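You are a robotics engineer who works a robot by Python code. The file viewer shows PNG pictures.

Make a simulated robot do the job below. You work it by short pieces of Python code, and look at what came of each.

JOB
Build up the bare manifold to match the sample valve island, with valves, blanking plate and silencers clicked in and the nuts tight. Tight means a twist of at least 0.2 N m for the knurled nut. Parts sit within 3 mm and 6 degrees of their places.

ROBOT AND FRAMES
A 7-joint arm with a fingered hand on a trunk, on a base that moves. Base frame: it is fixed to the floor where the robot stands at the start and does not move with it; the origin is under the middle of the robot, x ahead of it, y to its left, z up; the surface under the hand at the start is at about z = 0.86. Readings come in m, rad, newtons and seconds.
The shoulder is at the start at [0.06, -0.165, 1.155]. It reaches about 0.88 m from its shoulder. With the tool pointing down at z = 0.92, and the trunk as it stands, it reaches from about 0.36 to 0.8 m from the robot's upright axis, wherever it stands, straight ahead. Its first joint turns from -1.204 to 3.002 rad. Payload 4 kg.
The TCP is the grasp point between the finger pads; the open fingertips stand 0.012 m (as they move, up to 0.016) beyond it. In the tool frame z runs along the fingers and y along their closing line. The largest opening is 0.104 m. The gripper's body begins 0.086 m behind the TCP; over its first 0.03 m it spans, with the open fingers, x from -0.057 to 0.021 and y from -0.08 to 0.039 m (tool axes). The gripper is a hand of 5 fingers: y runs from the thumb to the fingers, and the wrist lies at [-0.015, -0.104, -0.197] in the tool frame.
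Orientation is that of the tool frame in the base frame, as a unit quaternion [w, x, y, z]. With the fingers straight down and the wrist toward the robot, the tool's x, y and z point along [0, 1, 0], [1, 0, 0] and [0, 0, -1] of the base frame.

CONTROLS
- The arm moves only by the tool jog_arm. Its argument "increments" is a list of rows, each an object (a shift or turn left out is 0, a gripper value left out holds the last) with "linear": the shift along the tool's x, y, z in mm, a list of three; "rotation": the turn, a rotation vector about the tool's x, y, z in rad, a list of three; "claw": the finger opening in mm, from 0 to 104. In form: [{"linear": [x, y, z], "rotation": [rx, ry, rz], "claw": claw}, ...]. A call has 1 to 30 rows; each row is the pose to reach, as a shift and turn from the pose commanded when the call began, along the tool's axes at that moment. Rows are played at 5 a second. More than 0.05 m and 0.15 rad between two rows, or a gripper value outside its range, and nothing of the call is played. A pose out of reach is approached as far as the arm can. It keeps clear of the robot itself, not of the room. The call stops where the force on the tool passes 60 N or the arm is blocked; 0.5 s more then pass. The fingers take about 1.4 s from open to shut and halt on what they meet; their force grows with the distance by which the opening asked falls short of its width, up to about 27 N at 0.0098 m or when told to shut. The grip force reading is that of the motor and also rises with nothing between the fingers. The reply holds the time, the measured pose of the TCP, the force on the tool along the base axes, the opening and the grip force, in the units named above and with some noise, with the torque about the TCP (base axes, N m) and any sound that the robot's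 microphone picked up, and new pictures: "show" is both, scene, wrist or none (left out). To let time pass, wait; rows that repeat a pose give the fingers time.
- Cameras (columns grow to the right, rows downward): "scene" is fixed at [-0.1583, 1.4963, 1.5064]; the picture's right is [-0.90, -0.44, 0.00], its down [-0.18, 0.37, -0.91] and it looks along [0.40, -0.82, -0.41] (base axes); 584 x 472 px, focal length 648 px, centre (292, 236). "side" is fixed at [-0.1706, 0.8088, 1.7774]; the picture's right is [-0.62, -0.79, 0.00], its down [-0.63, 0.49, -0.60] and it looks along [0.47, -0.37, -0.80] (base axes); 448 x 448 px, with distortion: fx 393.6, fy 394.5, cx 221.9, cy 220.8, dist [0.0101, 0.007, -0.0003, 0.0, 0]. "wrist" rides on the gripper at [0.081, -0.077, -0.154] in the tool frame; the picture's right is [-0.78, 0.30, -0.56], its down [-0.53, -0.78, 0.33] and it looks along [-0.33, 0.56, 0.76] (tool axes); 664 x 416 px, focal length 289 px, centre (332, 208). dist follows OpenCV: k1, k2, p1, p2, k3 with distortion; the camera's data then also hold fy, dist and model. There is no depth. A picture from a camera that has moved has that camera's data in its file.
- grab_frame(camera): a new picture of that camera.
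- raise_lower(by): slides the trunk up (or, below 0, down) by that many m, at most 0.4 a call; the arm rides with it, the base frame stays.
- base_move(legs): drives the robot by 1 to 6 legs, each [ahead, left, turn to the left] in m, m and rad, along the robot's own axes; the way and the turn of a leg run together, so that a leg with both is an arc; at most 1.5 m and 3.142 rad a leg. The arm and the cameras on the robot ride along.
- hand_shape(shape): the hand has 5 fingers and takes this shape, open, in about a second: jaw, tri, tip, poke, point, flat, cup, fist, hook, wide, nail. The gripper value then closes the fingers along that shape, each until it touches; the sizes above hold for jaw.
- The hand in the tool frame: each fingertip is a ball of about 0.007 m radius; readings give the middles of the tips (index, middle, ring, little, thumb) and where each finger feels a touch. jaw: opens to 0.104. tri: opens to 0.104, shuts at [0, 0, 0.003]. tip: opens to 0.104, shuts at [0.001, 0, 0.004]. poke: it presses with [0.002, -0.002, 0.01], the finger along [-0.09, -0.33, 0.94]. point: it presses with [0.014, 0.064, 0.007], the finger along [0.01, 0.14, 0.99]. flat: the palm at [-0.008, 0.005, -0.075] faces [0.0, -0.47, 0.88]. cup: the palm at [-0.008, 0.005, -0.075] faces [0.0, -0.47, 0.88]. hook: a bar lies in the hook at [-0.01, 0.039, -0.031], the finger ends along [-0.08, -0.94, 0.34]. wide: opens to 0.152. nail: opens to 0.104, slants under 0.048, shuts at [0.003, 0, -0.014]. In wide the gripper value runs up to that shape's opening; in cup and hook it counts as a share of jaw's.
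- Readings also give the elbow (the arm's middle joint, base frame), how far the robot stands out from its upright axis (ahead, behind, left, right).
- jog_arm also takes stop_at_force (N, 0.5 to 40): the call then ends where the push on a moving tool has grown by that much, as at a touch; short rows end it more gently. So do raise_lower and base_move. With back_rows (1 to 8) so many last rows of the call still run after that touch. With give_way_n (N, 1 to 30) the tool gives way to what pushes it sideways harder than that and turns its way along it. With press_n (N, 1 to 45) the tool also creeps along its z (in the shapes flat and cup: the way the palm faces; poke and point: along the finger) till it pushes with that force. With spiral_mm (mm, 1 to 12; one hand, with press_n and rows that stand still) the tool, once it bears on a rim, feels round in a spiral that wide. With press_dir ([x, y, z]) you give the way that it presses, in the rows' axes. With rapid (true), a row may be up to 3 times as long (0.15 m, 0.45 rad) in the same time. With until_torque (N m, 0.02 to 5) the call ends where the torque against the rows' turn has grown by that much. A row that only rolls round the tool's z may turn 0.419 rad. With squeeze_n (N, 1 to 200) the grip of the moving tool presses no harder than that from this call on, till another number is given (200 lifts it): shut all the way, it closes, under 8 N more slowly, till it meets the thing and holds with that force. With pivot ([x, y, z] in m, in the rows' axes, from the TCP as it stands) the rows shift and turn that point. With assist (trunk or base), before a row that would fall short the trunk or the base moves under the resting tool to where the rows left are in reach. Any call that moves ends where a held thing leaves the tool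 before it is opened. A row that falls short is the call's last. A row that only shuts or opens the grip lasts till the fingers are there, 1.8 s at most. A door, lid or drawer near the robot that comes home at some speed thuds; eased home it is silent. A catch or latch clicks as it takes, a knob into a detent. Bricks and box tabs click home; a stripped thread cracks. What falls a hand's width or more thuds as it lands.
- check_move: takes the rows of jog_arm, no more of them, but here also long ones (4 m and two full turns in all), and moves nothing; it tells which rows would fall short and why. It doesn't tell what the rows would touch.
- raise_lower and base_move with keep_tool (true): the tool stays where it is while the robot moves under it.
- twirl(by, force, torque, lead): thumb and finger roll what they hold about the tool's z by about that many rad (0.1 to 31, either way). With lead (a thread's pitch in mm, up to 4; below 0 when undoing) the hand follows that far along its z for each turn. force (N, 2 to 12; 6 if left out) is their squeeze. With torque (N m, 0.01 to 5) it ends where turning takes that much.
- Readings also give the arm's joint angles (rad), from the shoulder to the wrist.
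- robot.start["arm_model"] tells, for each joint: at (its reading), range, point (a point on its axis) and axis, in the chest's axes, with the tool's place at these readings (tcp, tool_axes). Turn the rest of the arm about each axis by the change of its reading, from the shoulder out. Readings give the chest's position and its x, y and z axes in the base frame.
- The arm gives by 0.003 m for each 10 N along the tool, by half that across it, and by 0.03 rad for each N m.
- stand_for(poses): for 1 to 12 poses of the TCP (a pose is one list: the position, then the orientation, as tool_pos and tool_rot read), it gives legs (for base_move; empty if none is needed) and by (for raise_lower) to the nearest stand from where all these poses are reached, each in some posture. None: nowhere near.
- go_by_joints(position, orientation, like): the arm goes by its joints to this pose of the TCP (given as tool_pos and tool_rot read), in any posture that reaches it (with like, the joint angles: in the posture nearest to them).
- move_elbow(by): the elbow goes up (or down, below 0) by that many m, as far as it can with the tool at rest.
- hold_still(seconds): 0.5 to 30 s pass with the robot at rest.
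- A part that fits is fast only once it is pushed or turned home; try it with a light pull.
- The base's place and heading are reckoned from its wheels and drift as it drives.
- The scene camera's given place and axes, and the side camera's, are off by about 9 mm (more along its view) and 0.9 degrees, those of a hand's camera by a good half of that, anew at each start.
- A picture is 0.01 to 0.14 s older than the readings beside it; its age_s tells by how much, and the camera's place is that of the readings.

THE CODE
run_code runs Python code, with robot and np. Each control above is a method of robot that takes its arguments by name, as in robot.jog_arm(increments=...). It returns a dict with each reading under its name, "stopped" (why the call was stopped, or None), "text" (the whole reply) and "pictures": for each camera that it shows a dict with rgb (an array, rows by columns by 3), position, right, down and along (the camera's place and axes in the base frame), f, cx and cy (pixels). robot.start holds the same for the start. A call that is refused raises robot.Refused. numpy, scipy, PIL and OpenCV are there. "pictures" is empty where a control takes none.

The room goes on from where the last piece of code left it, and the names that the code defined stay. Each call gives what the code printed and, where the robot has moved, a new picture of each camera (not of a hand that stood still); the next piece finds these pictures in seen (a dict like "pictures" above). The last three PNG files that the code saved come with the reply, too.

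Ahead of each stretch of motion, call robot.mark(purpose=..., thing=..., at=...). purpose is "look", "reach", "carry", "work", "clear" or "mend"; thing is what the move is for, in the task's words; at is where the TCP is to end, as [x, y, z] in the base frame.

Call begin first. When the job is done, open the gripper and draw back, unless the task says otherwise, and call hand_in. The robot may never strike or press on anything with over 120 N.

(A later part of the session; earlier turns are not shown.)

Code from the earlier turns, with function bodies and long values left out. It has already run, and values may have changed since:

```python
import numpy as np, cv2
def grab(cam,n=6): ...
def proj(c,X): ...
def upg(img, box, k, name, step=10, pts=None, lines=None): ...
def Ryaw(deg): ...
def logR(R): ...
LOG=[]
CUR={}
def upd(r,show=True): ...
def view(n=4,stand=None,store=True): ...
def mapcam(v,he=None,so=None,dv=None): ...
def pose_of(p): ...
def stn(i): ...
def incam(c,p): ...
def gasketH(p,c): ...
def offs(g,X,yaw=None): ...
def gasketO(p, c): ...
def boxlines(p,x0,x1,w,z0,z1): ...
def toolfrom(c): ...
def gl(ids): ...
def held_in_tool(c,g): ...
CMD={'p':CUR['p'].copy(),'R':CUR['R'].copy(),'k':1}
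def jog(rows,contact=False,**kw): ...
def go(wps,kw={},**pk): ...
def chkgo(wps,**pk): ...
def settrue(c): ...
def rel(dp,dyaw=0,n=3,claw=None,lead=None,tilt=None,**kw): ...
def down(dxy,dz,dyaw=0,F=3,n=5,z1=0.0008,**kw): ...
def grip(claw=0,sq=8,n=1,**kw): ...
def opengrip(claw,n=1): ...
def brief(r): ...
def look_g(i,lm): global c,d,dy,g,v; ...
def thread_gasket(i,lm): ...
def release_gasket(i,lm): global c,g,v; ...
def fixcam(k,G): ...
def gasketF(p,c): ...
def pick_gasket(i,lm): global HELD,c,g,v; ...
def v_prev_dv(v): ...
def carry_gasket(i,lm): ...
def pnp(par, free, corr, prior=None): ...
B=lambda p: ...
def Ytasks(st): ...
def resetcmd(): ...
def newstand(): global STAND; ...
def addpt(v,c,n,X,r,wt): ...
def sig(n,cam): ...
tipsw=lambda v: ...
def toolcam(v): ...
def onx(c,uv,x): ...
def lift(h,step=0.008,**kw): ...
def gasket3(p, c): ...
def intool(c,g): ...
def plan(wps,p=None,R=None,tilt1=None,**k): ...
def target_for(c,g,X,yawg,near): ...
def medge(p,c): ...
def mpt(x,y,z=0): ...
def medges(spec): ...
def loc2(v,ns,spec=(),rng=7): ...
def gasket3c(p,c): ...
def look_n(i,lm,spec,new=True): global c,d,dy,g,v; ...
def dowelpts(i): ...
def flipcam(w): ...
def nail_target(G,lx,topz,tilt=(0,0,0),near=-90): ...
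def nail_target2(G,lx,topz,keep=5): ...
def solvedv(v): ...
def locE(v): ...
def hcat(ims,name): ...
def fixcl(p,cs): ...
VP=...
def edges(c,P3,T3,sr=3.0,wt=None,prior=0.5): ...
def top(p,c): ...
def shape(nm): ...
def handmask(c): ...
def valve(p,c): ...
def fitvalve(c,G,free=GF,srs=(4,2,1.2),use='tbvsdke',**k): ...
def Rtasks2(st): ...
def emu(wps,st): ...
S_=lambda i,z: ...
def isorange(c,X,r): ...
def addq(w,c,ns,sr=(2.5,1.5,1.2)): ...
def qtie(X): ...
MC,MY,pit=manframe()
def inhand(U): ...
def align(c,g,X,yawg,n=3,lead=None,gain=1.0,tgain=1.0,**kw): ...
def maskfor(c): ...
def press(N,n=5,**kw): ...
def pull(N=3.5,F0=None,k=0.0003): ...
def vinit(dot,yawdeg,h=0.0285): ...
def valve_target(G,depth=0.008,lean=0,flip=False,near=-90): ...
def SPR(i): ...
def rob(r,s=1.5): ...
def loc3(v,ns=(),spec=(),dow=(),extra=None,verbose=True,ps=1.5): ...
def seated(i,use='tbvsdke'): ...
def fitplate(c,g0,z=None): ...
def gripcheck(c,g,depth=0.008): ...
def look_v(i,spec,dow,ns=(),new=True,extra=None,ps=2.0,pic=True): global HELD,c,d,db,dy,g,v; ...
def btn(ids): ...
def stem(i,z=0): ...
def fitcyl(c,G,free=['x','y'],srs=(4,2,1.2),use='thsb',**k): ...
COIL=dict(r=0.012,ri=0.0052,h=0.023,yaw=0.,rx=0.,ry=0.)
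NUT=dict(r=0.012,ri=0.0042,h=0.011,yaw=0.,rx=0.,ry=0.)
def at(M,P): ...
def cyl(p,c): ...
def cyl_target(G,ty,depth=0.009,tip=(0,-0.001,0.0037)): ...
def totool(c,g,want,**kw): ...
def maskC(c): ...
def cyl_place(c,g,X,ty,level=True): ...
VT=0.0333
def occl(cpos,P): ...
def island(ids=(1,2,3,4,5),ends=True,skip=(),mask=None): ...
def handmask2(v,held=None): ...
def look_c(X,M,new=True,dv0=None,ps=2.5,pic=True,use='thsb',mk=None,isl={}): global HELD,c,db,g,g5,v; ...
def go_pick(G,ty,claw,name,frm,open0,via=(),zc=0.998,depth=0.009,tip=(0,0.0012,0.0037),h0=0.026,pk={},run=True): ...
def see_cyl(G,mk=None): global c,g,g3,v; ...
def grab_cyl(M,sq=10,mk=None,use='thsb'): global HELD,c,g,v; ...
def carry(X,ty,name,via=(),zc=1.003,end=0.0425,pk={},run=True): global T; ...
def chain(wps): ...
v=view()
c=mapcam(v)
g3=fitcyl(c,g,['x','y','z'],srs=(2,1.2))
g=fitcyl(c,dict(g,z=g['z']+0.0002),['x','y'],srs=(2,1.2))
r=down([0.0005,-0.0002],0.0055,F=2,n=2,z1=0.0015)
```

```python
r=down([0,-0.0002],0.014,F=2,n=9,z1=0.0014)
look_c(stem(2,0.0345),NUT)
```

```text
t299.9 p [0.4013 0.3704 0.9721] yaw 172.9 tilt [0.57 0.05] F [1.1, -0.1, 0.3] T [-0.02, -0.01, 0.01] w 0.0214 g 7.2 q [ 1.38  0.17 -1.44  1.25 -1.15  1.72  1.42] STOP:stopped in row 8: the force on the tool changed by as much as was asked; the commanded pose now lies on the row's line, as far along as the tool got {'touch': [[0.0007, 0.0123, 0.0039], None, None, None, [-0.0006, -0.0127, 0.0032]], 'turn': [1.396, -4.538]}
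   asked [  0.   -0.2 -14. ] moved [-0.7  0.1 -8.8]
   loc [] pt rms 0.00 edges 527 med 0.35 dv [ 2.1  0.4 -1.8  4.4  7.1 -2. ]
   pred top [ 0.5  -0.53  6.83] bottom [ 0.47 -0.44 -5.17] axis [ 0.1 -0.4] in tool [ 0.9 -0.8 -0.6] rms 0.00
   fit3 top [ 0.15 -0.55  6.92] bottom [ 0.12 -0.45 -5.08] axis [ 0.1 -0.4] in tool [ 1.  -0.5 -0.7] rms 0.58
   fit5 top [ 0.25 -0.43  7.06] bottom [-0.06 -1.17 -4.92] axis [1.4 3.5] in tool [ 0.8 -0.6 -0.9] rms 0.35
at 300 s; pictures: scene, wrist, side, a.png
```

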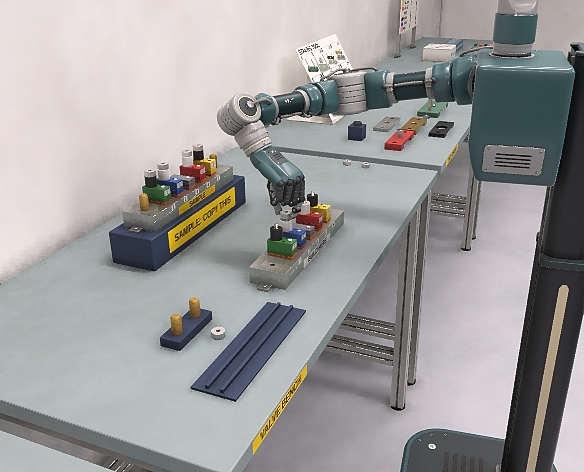

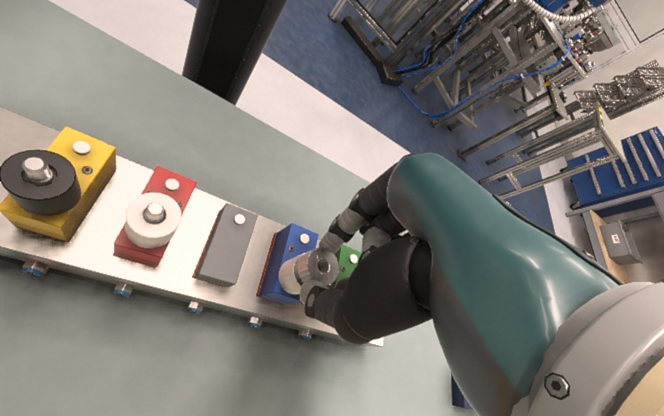

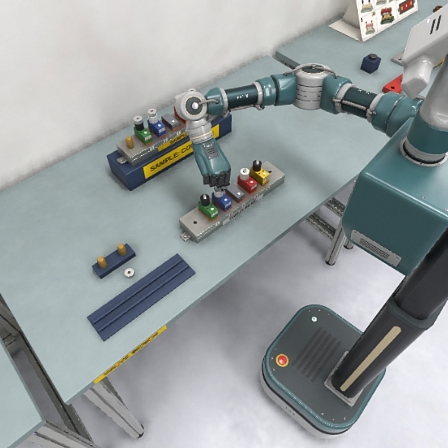

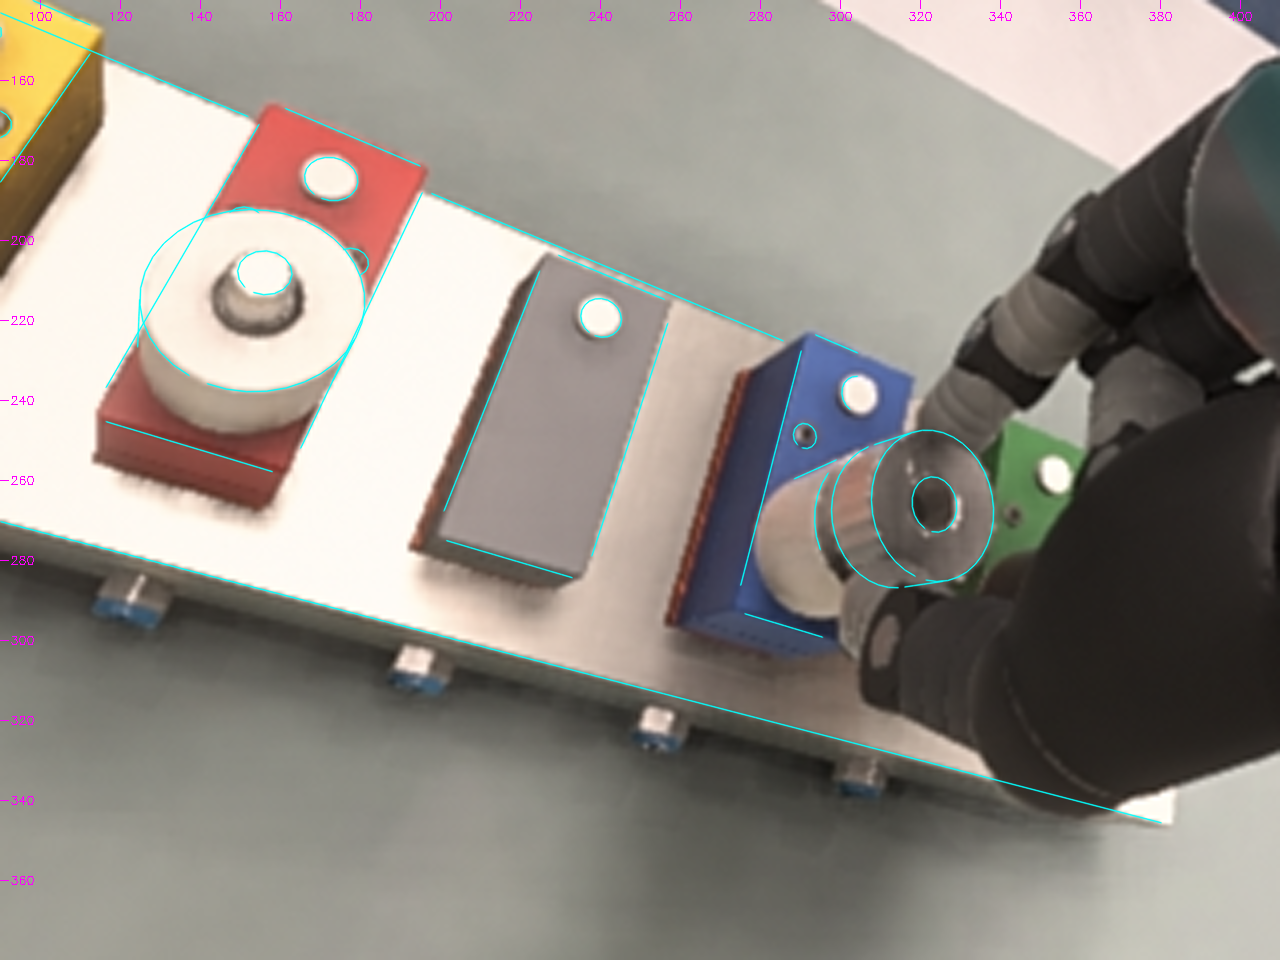

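```python
robot.mark(purpose="work",thing="knurled nut",at=[0.4013,0.3704,0.967])
def twirl(**kw):
    r=upd(robot.twirl(**kw));resetcmd();CUR['claw']=CUR['width']*1000
    print('   ',[l for l in r['text'].split('\n') if not l.split(':')[0] in ('time','tool_pos','tool_rot','force','ft_torque','width','grasp_force','shape','touch','joint angles','elbow','trunk travel left (down, up)','robot x, y, heading','stands out','chest position','chest axes') and not l.startswith('joints allow')]);return r
def see_nut(i,z0,new=True,pic=True,dv0=None):
    """nut on stem i: its height from the picture, the axis being that of the stem"""
    global v,c,g
    if new:
        if dv0 is None: dv0=v.get('dv')
        v=view();v['dv']=np.array(dv0).copy()
    c=mapcam(v,dv=v.get('dv'));g0=at(NUT,stem(i,z0));m=handmask2(v,[proj(c,l[0]) for l in cyl(g0,c)])
    c=loc3(v,(),(),(),island(mask=m,skip=(i,)),ps=2.5);c['mask']=maskC(c)
    g=fitcyl(c,g0,['z'],srs=(4,3,2,1.2));g3=fitcyl(c,g,['x','y','z'],srs=(2,1.2),prior={'z':(g['z'],0.0005)})
    print('   nut top above valve %.2f (rms %.2f)'%((g['z']-stem(i)[2])*1000,g['_rms']),'free',np.round((pose_of(g3)[:3]-stem(i))*1000,2),'in tool',np.round(intool(c,g)[0]*1000,1))
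    if pic:
        a=upg(c['rgb'],(265,215,365,315),7,None,step=20);b=upg(c['rgb'],(265,215,365,315),7,None,lines=[proj(c,l[0]) for l in cyl(g,c)+cyl(dict(at(COIL,stem(i,0.024)),_use='tsb'),c)],step=20);hcat([a,b],'a.png')
see_nut(2,0.0414,new=False,pic=False)
r=twirl(by=6.3,force=6,torque=0.25,lead=1.25)
see_nut(2,0.040)
```

```text
loc [] pt rms 0.00 edges 512 med 0.36 dv [ 2.1  0.4 -1.7  4.4  7.1 -2.1]
   nut top above valve 40.79 (rms 0.56) free [ 0.05 -0.22 41.04] in tool [ 0.5 -0.2 -0. ]
t320.4 p [0.4017 0.3714 0.9717] yaw 172.9 tilt [0.57 0.05] F [-1.5, -1.3, 0.3] T [0.02, -0.03, -0.02] w 0.0268 g 0.0 q [ 1.38  0.17 -1.44  1.25 -1.15  1.72  1.42]  {'fingers rolled': 6.301, 'strokes': 10}
    ['fingertips: [[0.0074, 0.0194, 0.004], [-0.008, -0.0028, -0.051], [-0.0252, -0.0059, -0.0589], [-0.0373, -0.0063, -0.0654], [-0.0083, -0.0201, 0.0031]]', 'fingers rolled: 6.301', 'strokes: 10']
   loc [] pt rms 0.00 edges 510 med 0.36 dv [ 1.1  0.5 -0.8  3.9  8.7 -2.1]
   nut top above valve 38.90 (rms 0.46) free [ 0.55 -1.17 40.76] in tool [ 0.8 -0.4  0.9]
at 320 s; pictures: scene, wrist, side, a.png
```

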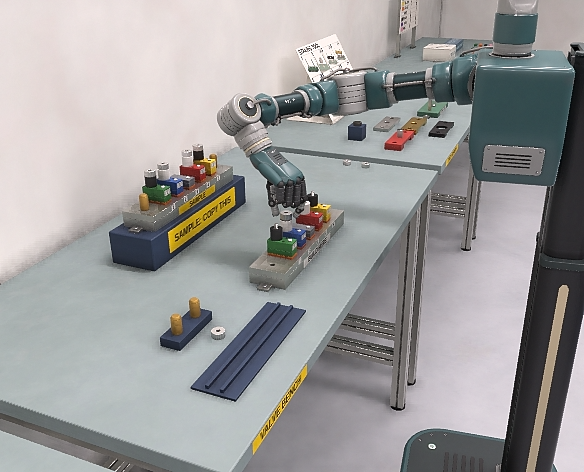

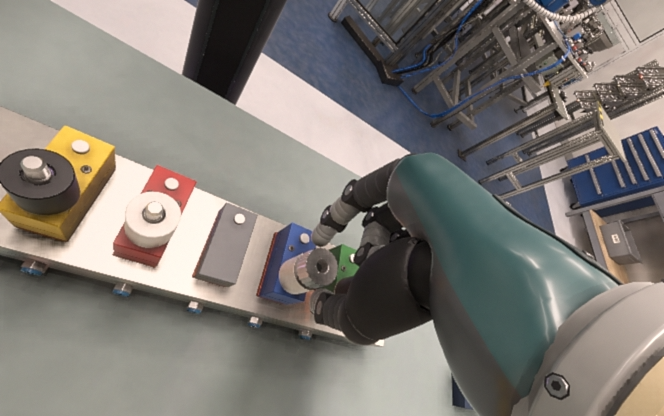

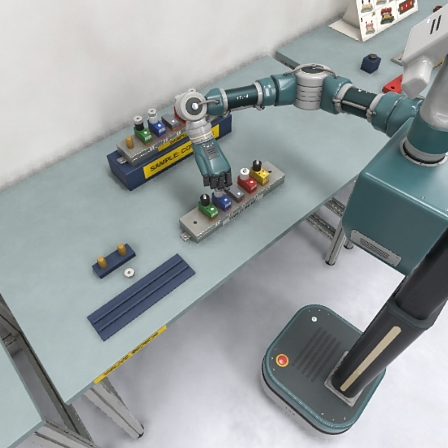

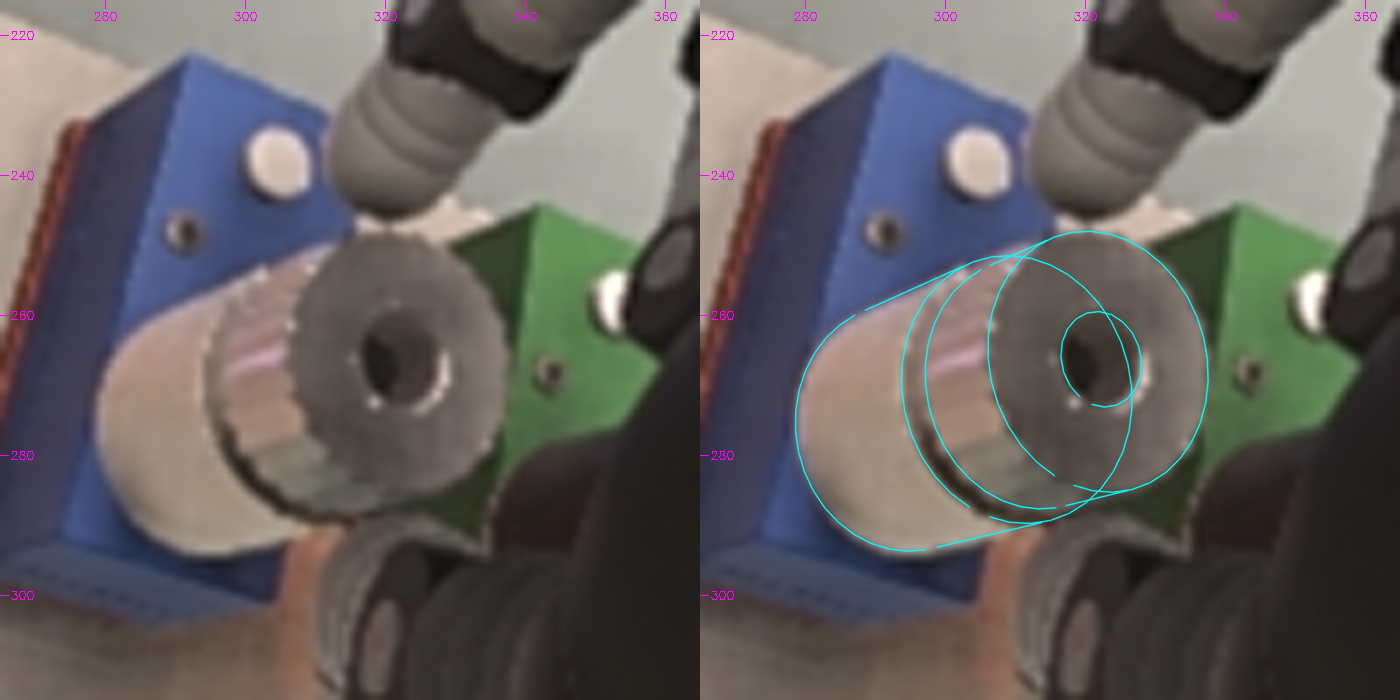

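```python
r=twirl(by=18,force=6,torque=0.27,lead=2.2)
see_nut(2,0.0365)
```

```text
t387.8 p [0.4098 0.366  0.9673] yaw 112.1 tilt [1.67 0.44] F [-0.2, 1.6, 0.1] T [0.04, 0.0, 0.01] w 0.0322 g 0.0 q [ 1.36  0.5  -1.46  1.69 -1.38  1.06  2.43]  {'mean force': [-0.32, 0.43, -0.29], 'touch': [[0.0012, 0.0172, 0.0041], None, None, None, None], 'fingers rolled': 14.382, 'strokes': 21}
    ['mean force: [-0.32, 0.43, -0.29]', 'fingertips: [[-0.0002, 0.0245, 0.0044], [-0.0089, -0.004, -0.0484], [-0.0251, -0.0069, -0.0561], [-0.0354, -0.0079, -0.0619], [-0.0001, -0.0234, 0.0029]]', 'fingers rolled: 14.382', 'strokes: 21']
   loc [] pt rms 0.00 edges 444 med 0.30 dv [ 0.4  0.7 -1.6  8.2  4.5 -0.9]
   nut top above valve 36.06 (rms 0.63) free [ 0.16 -0.23 36.24] in tool [ 6.8  7.  -1.3]
at 388 s; pictures: scene, wrist, side, a.png
```

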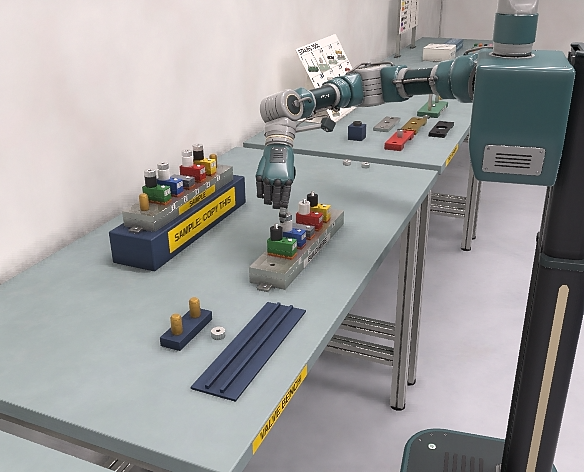

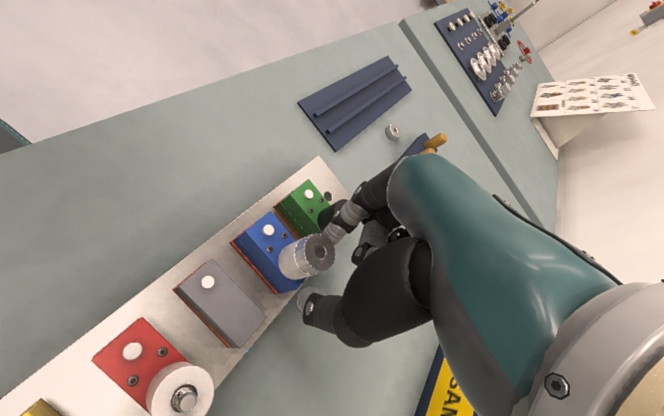

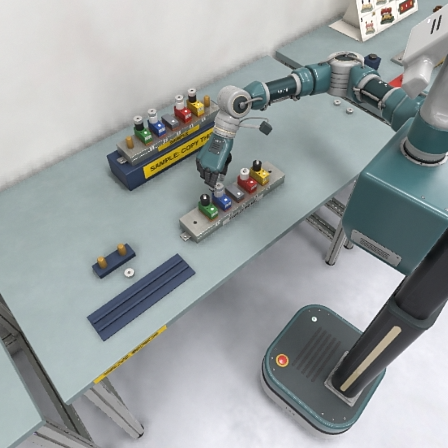

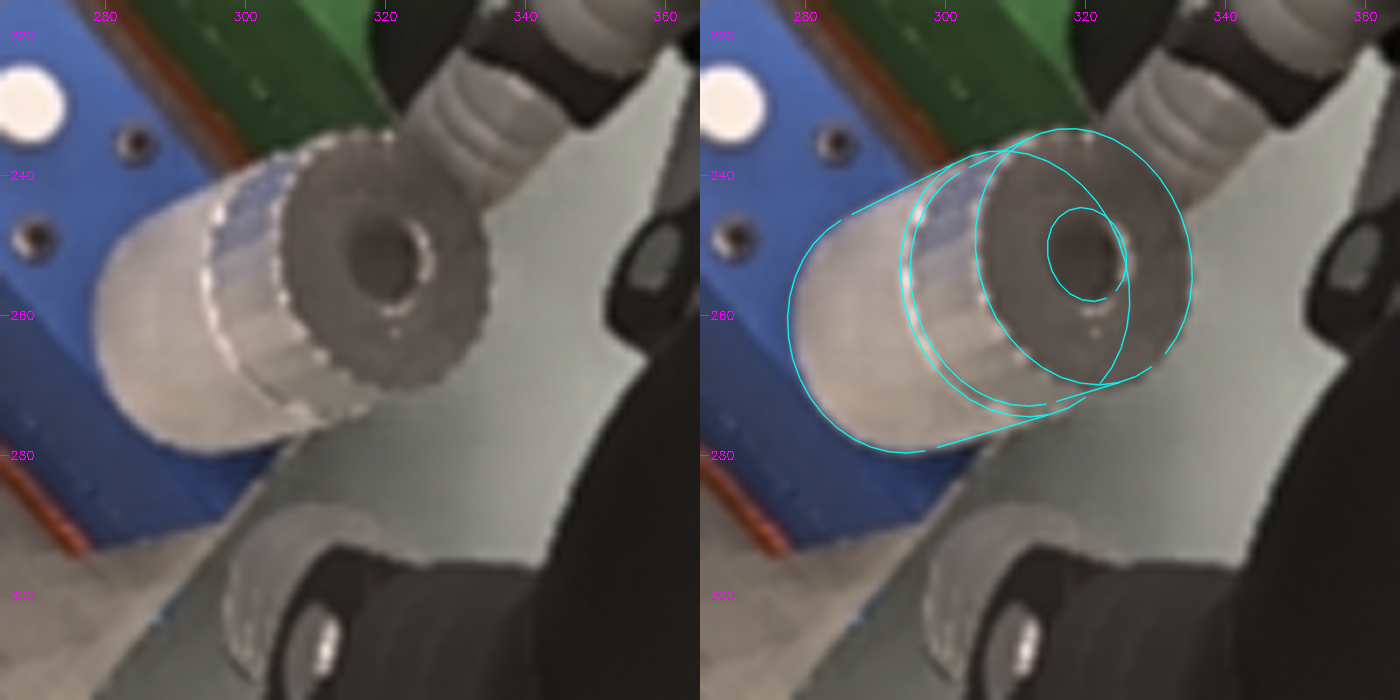

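```python
print(r['text']);print({k:v for k,v in r.items() if k not in('text','pictures')}.keys(),r['stopped'])
print([l for l in LOG[-2]['text'].split('\n')][-6:])
```

```text
time: 387.8
tool_pos: [0.4098, 0.366, 0.9673]
tool_rot: [0.015, -0.192, 0.981, 0.001]
force: [-0.2, 1.6, 0.1]
mean force: [-0.32, 0.43, -0.29]
ft_torque: [0.04, 0.0, 0.01]
width: 0.0322
grasp_force: 0.0
shape: tip
fingertips: [[-0.0002, 0.0245, 0.0044], [-0.0089, -0.004, -0.0484], [-0.0251, -0.0069, -0.0561], [-0.0354, -0.0079, -0.0619], [-0.0001, -0.0234, 0.0029]]
touch: [[0.0012, 0.0172, 0.0041], -, -, -, -]
joint angles: [1.356, 0.503, -1.463, 1.686, -1.382, 1.061, 2.431]
elbow: [0.3655, -0.0342, 1.1624]
trunk travel left (down, up): [-0.72, 0.19]
robot x, y, heading: [-0.0454, 0.2081, 0.181]
stands out: [0.561, 0.24, 0.24, 0.38]
chest position: [-0.0413, 0.2069, 1.2253]
chest axes: [[0.984, 0.178, -0.0029], [-0.178, 0.984, 0.0015], [0.0031, -0.001, 1.0]]
fingers rolled: 14.382
strokes: 21
dict_keys(['stopped', 'time', 'tool_pos', 'tool_rot', 'force', 'mean force', 'ft_torque', 'width', 'grasp_force', 'shape', 'fingertips', 'touch', 'joint angles', 'elbow', 'trunk travel left (down, up)', 'robot x, y, heading', 'stands out', 'chest position', 'chest axes', 'fingers rolled', 'strokes']) None
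['robot x, y, heading: [-0.0454, 0.208, 0.18]', 'stands out: [0.633, 0.24, 0.24, 0.276]', 'chest position: [-0.0396, 0.2066, 1.2259]', 'chest axes: [[0.9841, 0.1778, -0.0032], [-0.1778, 0.9841, 0.001], [0.0033, -0.0004, 1.0]]', 'fingers rolled: 6.301', 'strokes: 10']
at 388 s; pictures: none, as the robot has not moved
```

```python
rr=robot.grab_frame(camera='wrist');print([k for k in rr if k!='pictures'])
o=intool(c,g)[0];p,R=toolfrom(c);dp=R@o-Ryaw(-190)@np.array([0,-0.0005,-0.001]);print(dp, CUR['yaw'])
tl=logR(Ryaw(CUR['yaw'])@CUR['R'].T);print(np.degrees(tl))
path=plan([(CUR['p']+dp,-190,36)],p=CMD['p'],R=CMD['R'],acc=0.02)
for w in path: print(np.round(w[0],4),round(w[3],1),w[2])
```

```text
['stopped', 'text', 'taken']
[-0.0094  0.004   0.0002] -247.8555059228919
[-0.4427  1.6654 -0.0032]
[0.4094 0.3662 0.9673] -245.1 32.37972972972973
[0.4083 0.3666 0.9673] -238.5 32.81621621621622
[0.4071 0.3671 0.9673] -231.4 33.27837837837838
[0.406  0.3676 0.9674] -224.4 33.74054054054054
[0.4048 0.3681 0.9674] -217.4 34.2027027027027
[0.4037 0.3686 0.9674] -210.3 34.66486486486487
[0.4025 0.3691 0.9674] -203.3 35.127027027027026
[0.4014 0.3695 0.9674] -196.3 35.58918918918919
[0.4006 0.3699 0.9675] -191.6 35.8972972972973
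[0.4004 0.37   0.9675] -190.0 36.0
at 388 s; pictures: none, as the robot has not moved
```

```python
robot.mark(purpose="mend",thing="knurled nut",at=[0.4004,0.370,0.9675])
r=go([(CUR['p']+dp,-190,36)],acc=0.02)
see_nut(2,0.036,dv0=np.array([1.1,0.5,-1,4,7.5,-2])/1000)
```

```text
t390.1 p [0.4022 0.3689 0.9676] yaw 169.7 tilt [-0.16  0.01] F [0.5, -0.8, -0.1] T [0.04, 0.04, 0.01] w 0.0362 g 0.0 q [ 1.38  0.19 -1.45  1.25 -1.13  1.68  1.45]  {'turn': [1.396, -4.538]}
   err mm [ 1.8 -1.1  0.1]
   loc [] pt rms 0.00 edges 485 med 0.34 dv [ 0.6  0.7 -1.5  5.4  7.  -3.5]
   nut top above valve 35.87 (rms 0.39) free [-0.1   0.07 35.71] in tool [-0.4 -0.1 -0.8]
at 390 s; pictures: scene, wrist, side, a.png
```

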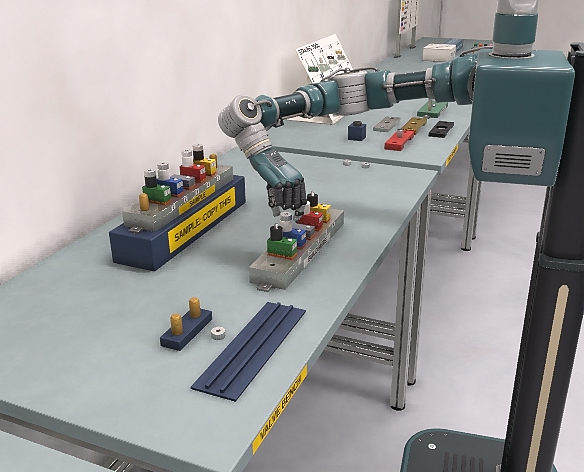

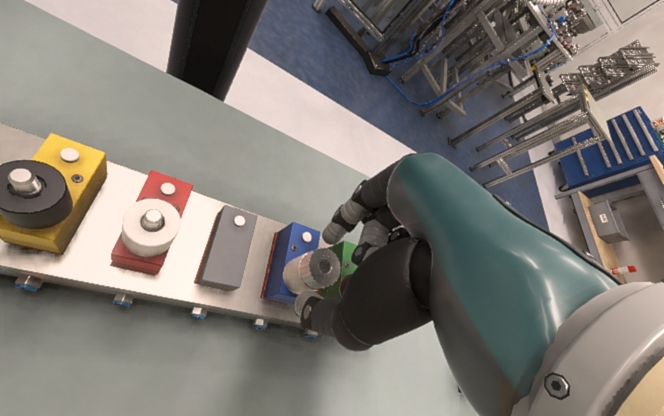

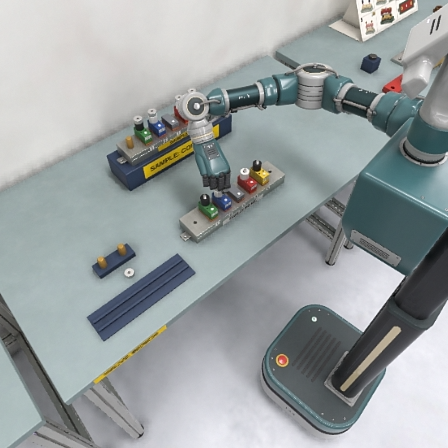

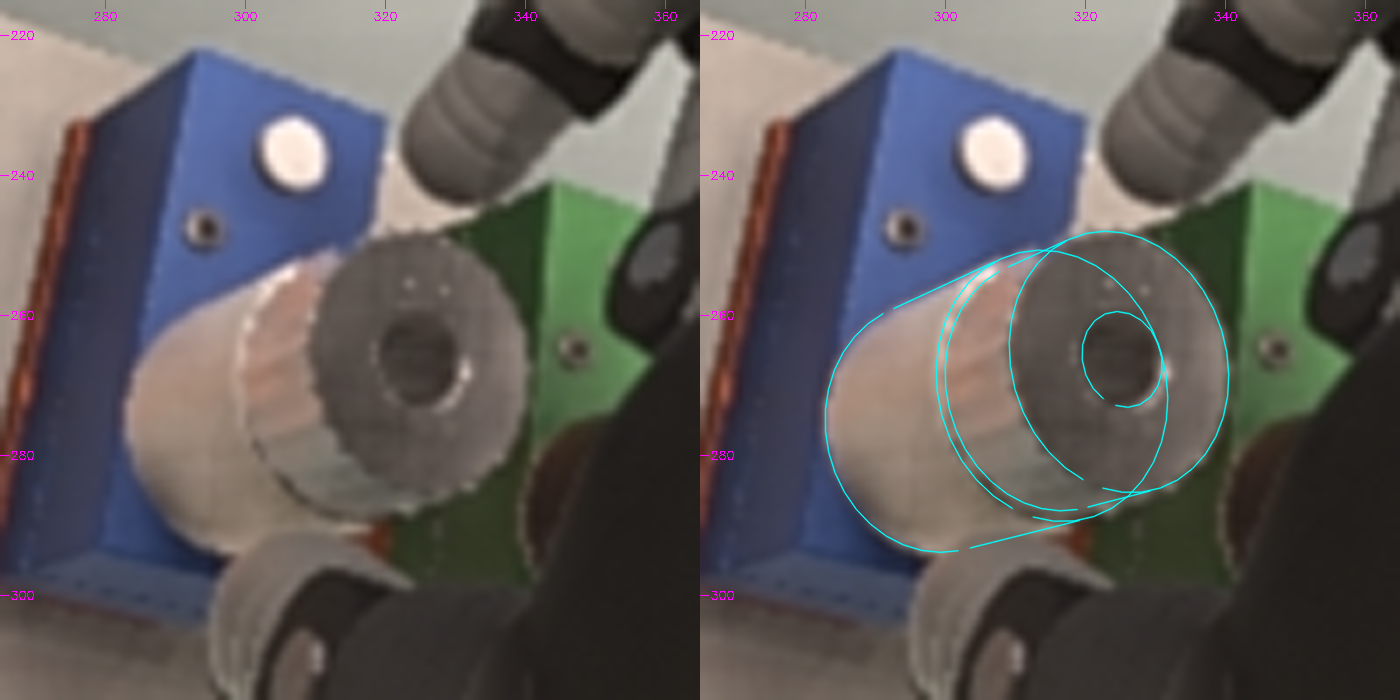

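```python
robot.mark(purpose="work",thing="knurled nut",at=[0.402,0.369,0.9676])
r=grip(0,22,2)
def wturn(a,step=0.03,tq=0.26,piv=(0,0,0),**kw):
    n=int(round(a/step));rows=[{'rotation':[0,0,float(step*(i+1))]} for i in range(n)]
    y=CUR['yaw'];r=upd(robot.jog_arm(increments=rows,until_torque=tq,pivot=[float(x) for x in piv],**kw));resetcmd()
    print('   turned %.1f deg'%(y-CUR['yaw']),'tips',r['fingertips'][0],r['fingertips'][1],r['fingertips'][4]);return r
r=wturn(0.36,piv=(-0.0003,-0.0002,0))
v=view();upg(v['rgb'],(265,215,385,325),7,'a.png',step=20)
```

```text
t392.2 p [0.4029 0.3693 0.9669] yaw 169.5 tilt [ 0.15 -0.18] F [0.8, 1.3, 0.0] T [0.04, 0.0, -0.05] w 0.0192 g 22.2 q [ 1.38  0.19 -1.46  1.26 -1.14  1.68  1.46]  {'mean force': [0.53, 0.18, 0.02], 'touch': [[0.0024, 0.0122, 0.0035], None, None, None, [-0.0007, -0.0119, 0.0034]], 'turn': [1.396, -4.538]}
   tips [[0.001, 0.0166, 0.0037], [-0.0091, -0.0025, -0.0549], [-0.0251, -0.0083, -0.0631], [-0.0363, -0.0084, -0.0676], [0.0009, -0.017, 0.0026]]
t395.0 p [0.4027 0.3695 0.9665] yaw 149.5 tilt [-0.01  0.26] F [1.4, -0.5, 1.1] T [-0.04, -0.01, 0.18] w 0.0192 g 22.3 q [ 1.36  0.3  -1.44  1.4  -1.15  1.47  1.76]  {'touch': [[0.0027, 0.0112, 0.0038], None, None, None, [-0.0004, -0.0127, 0.0019]], 'turn': [1.047, -4.887]}
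   turned 20.0 deg tips [0.0044, 0.0153, 0.0033] [-0.0095, -0.0018, -0.0595] [-0.0036, -0.0167, 0.001]
at 395 s; pictures: scene, wrist, side, a.png
```

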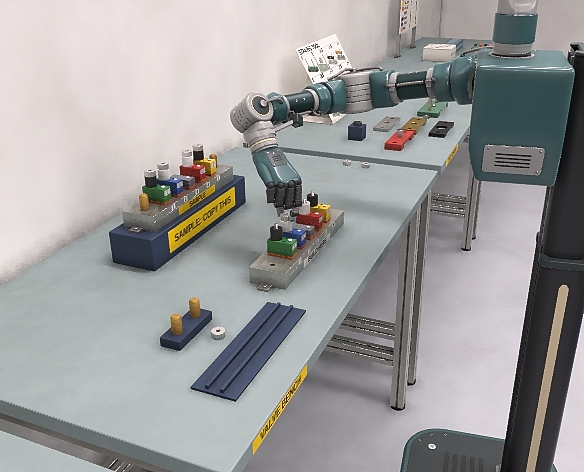

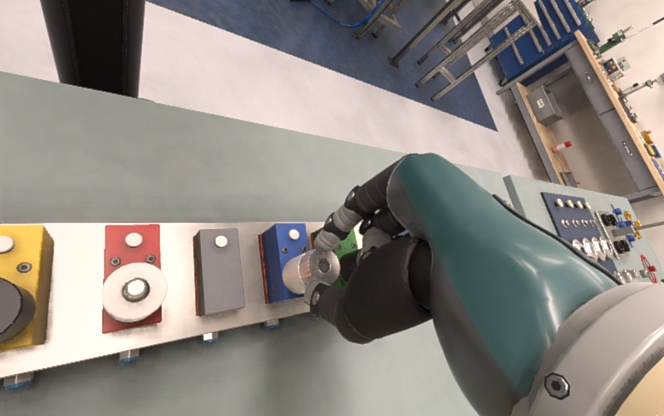

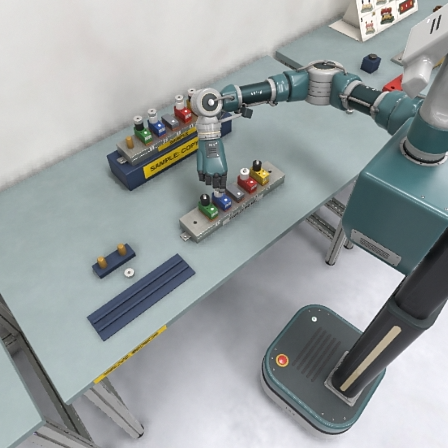

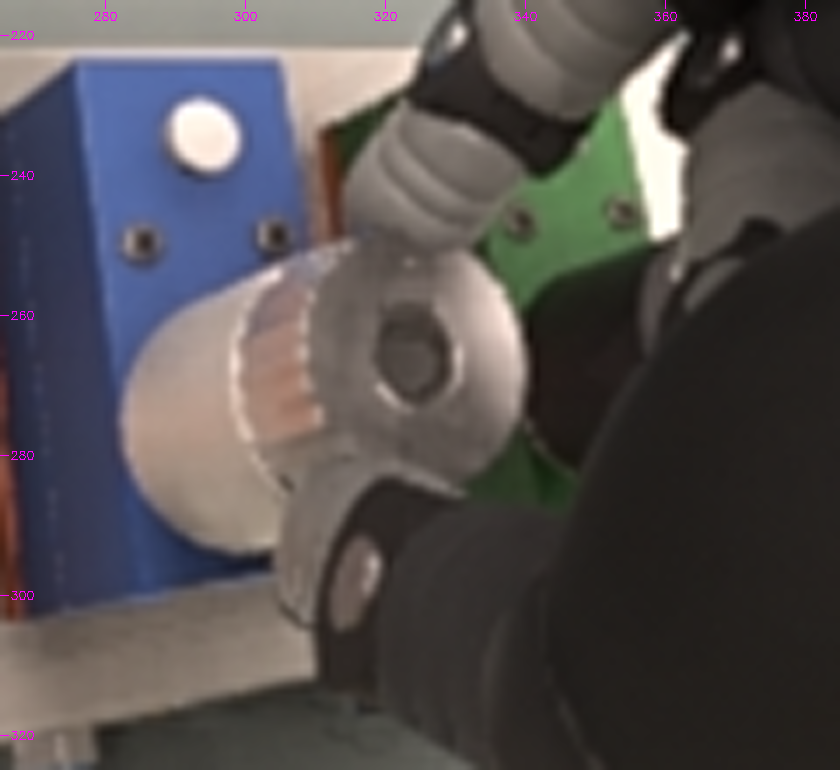

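```python
r=wturn(0.24,tq=0.1,piv=(0,-0.0002,0))
print([l for l in r['text'].split('\n') if 'stop' in l or 'heard' in l])
v=view();upg(v['rgb'],(265,215,385,325),7,'a.png',step=20)
```

```text
t397.1 p [0.3954 0.3742 0.9658] yaw 141.7 tilt [-0.51  0.01] F [-12.5, 2.0, -3.1] T [-0.06, -0.01, 0.02] w 0.0151 g 22.4 q [ 1.35  0.35 -1.44  1.46 -1.17  1.38  1.9 ] STOP:stopped in row 6: the torque grew by the amount asked; the commanded pose is now the measured one {'touch': [[0.002, 0.0053, -0.0012], None, None, None, None], 'turn': [0.873, -5.061]}
   turned 7.8 deg tips [0.0013, 0.007, 0.0012] [-0.0095, -0.0018, -0.0595] [0.0123, 0.01, -0.009]
['stopped in row 6: the torque grew by the amount asked; the commanded pose is now the measured one']
at 399 s; pictures: scene, wrist, side, a.png
```

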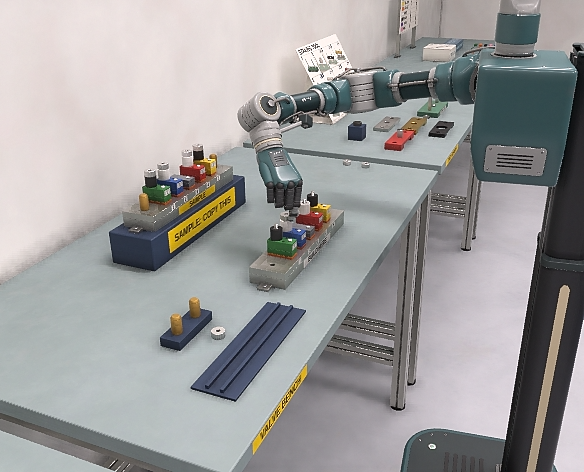

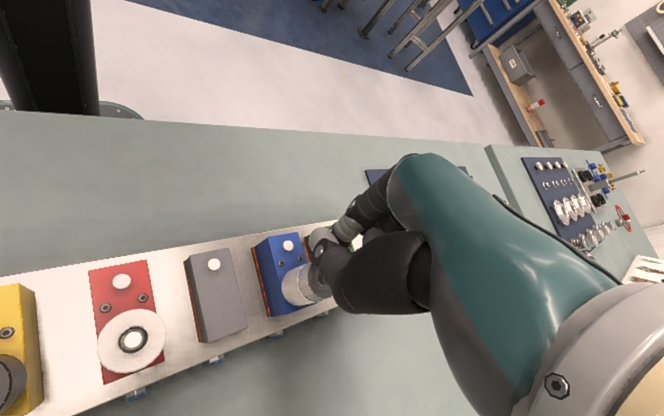

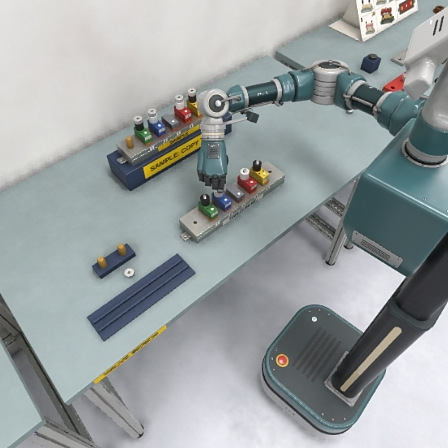

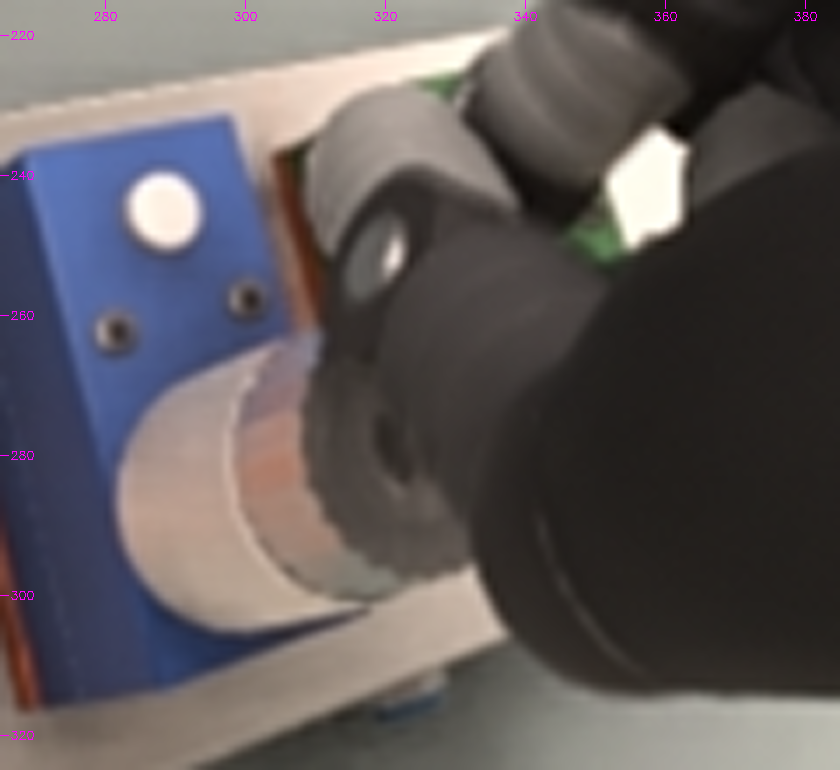

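```python
robot.mark(purpose="mend",thing="knurled nut",at=[0.402,0.369,0.965])
resetcmd();R=CUR['R']
rows=[{'linear':[float(x) for x in R.T@np.array(d)],'claw':cl} for d,cl in(((0,0,0),10),((1,-1,3),14),((3,-2,9),20),((5,-3,13),30),((6,-4,14),36))]
r=jog(rows);print(r['fingertips'])
see_nut(2,0.036,dv0=np.array([0.6,0.7,-1.5,6,6,-2])/1000)
```

```text
t402.1 p [0.4059 0.3673 0.9813] yaw 141.2 tilt [-0.15  0.31] F [-0.2, 0.0, -0.1] T [-0.01, 0.01, 0.01] w 0.0378 g 0.0 q [ 1.37  0.35 -1.42  1.45 -1.16  1.4   1.9 ]  {'turn': [0.873, -5.061], 'heard': 'pop'}
[[0.0006, 0.0249, 0.0039], [-0.0093, -0.0034, -0.0479], [-0.025, -0.0074, -0.0566], [-0.0364, -0.0083, -0.0619], [-0.0006, -0.0273, 0.0023]]
   loc [] pt rms 0.00 edges 515 med 0.40 dv [ 1.1  0.3 -2.8 -2.   4.8  0.7]
   nut top above valve 37.38 (rms 1.01) free [ 0.67  0.1  37.17] in tool [ 1.2  5.1 11.6]
at 402 s; pictures: scene, wrist, side, a.png
```

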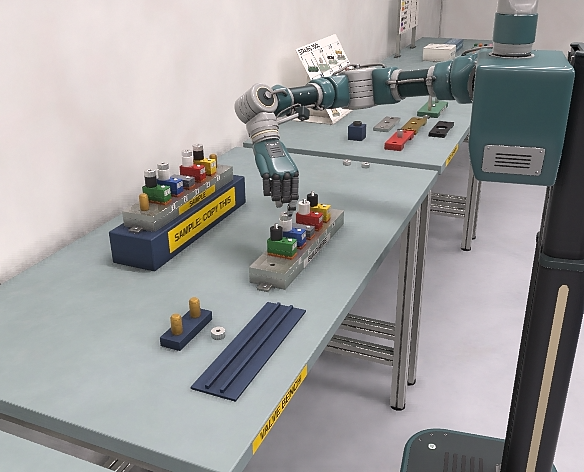

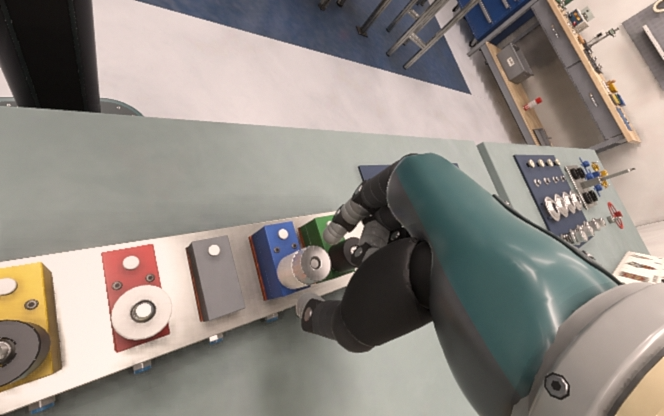

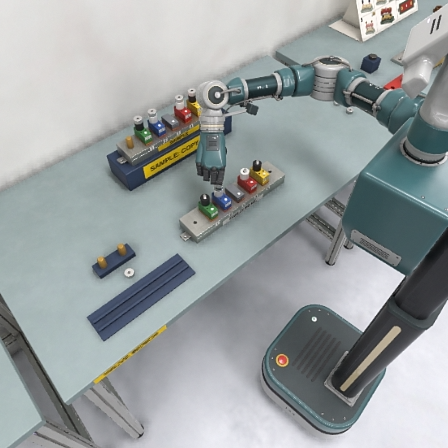

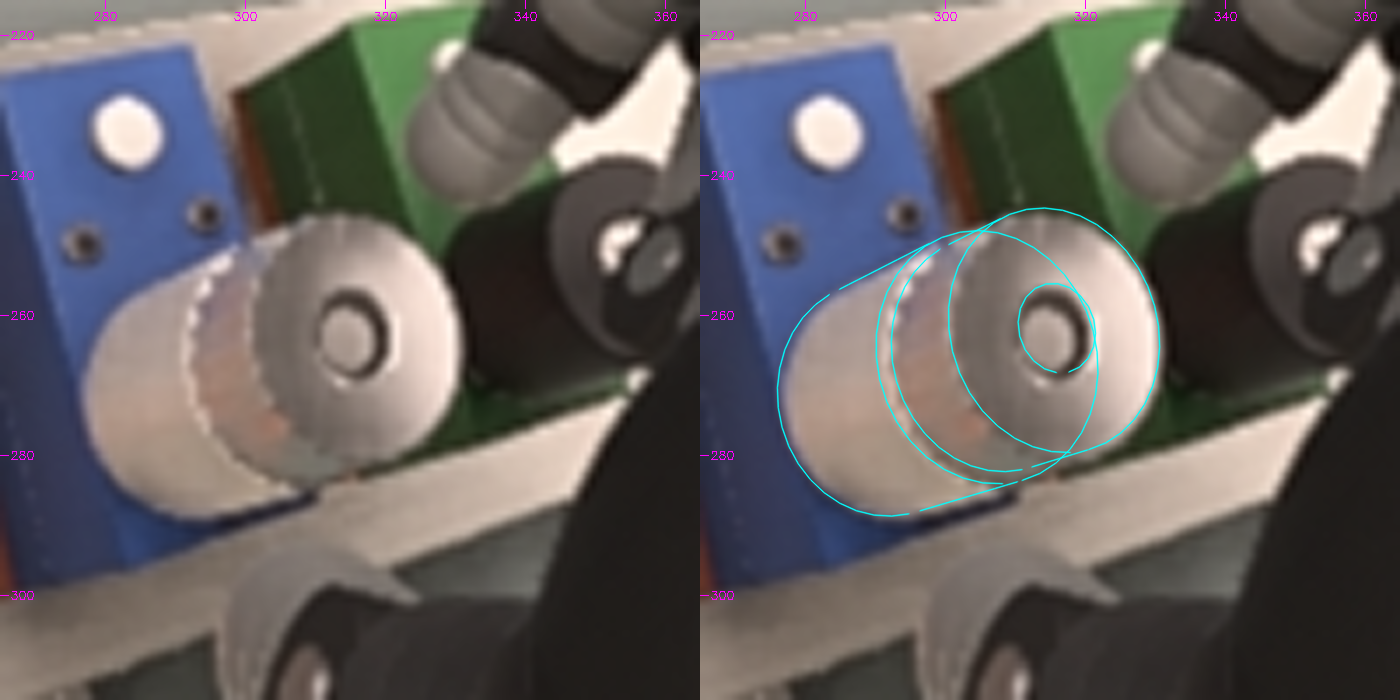

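```python
v=view(6);v['dv']=np.array([1.1,0.3,-2,0,5,0])/1000
m=handmask2(v,[np.array([(245,215),(340,215),(340,305),(245,305)])])
c=loc3(v,(),(),(),island(ids=(3,4,5),mask=m),ps=2.5)
G2=dict(VP,x=stn(2)[0],y=stn(2)[1],z=stn(2)[2]+VT,yaw=MY,rx=0.,ry=0.,_use='tbvsd')
a=upg(c['rgb'],(225,200,365,320),6,None,step=20);b=upg(c['rgb'],(225,200,365,320),6,None,lines=[proj(c,l[0]) for l in valve(G2,c)+cyl(at(NUT,stem(2,0.036)),c)+cyl(dict(at(COIL,stem(2,0.024)),_use='sb'),c)],step=20);hcat([a,b],'a.png')
GS=grab('scene',8);GD=grab('side',8)
a=upg(GS['rgb'],(255,180,345,275),9,None,step=10);b=upg(GD['rgb'],(185,150,280,235),9,None,step=10);hcat([a,b],'b.png')
```

```text
loc [] pt rms 0.00 edges 410 med 0.33 dv [ 1.3  0.2 -2.   0.9  4.2 -0.8]
at 402 s; pictures: a.png, b.png
```

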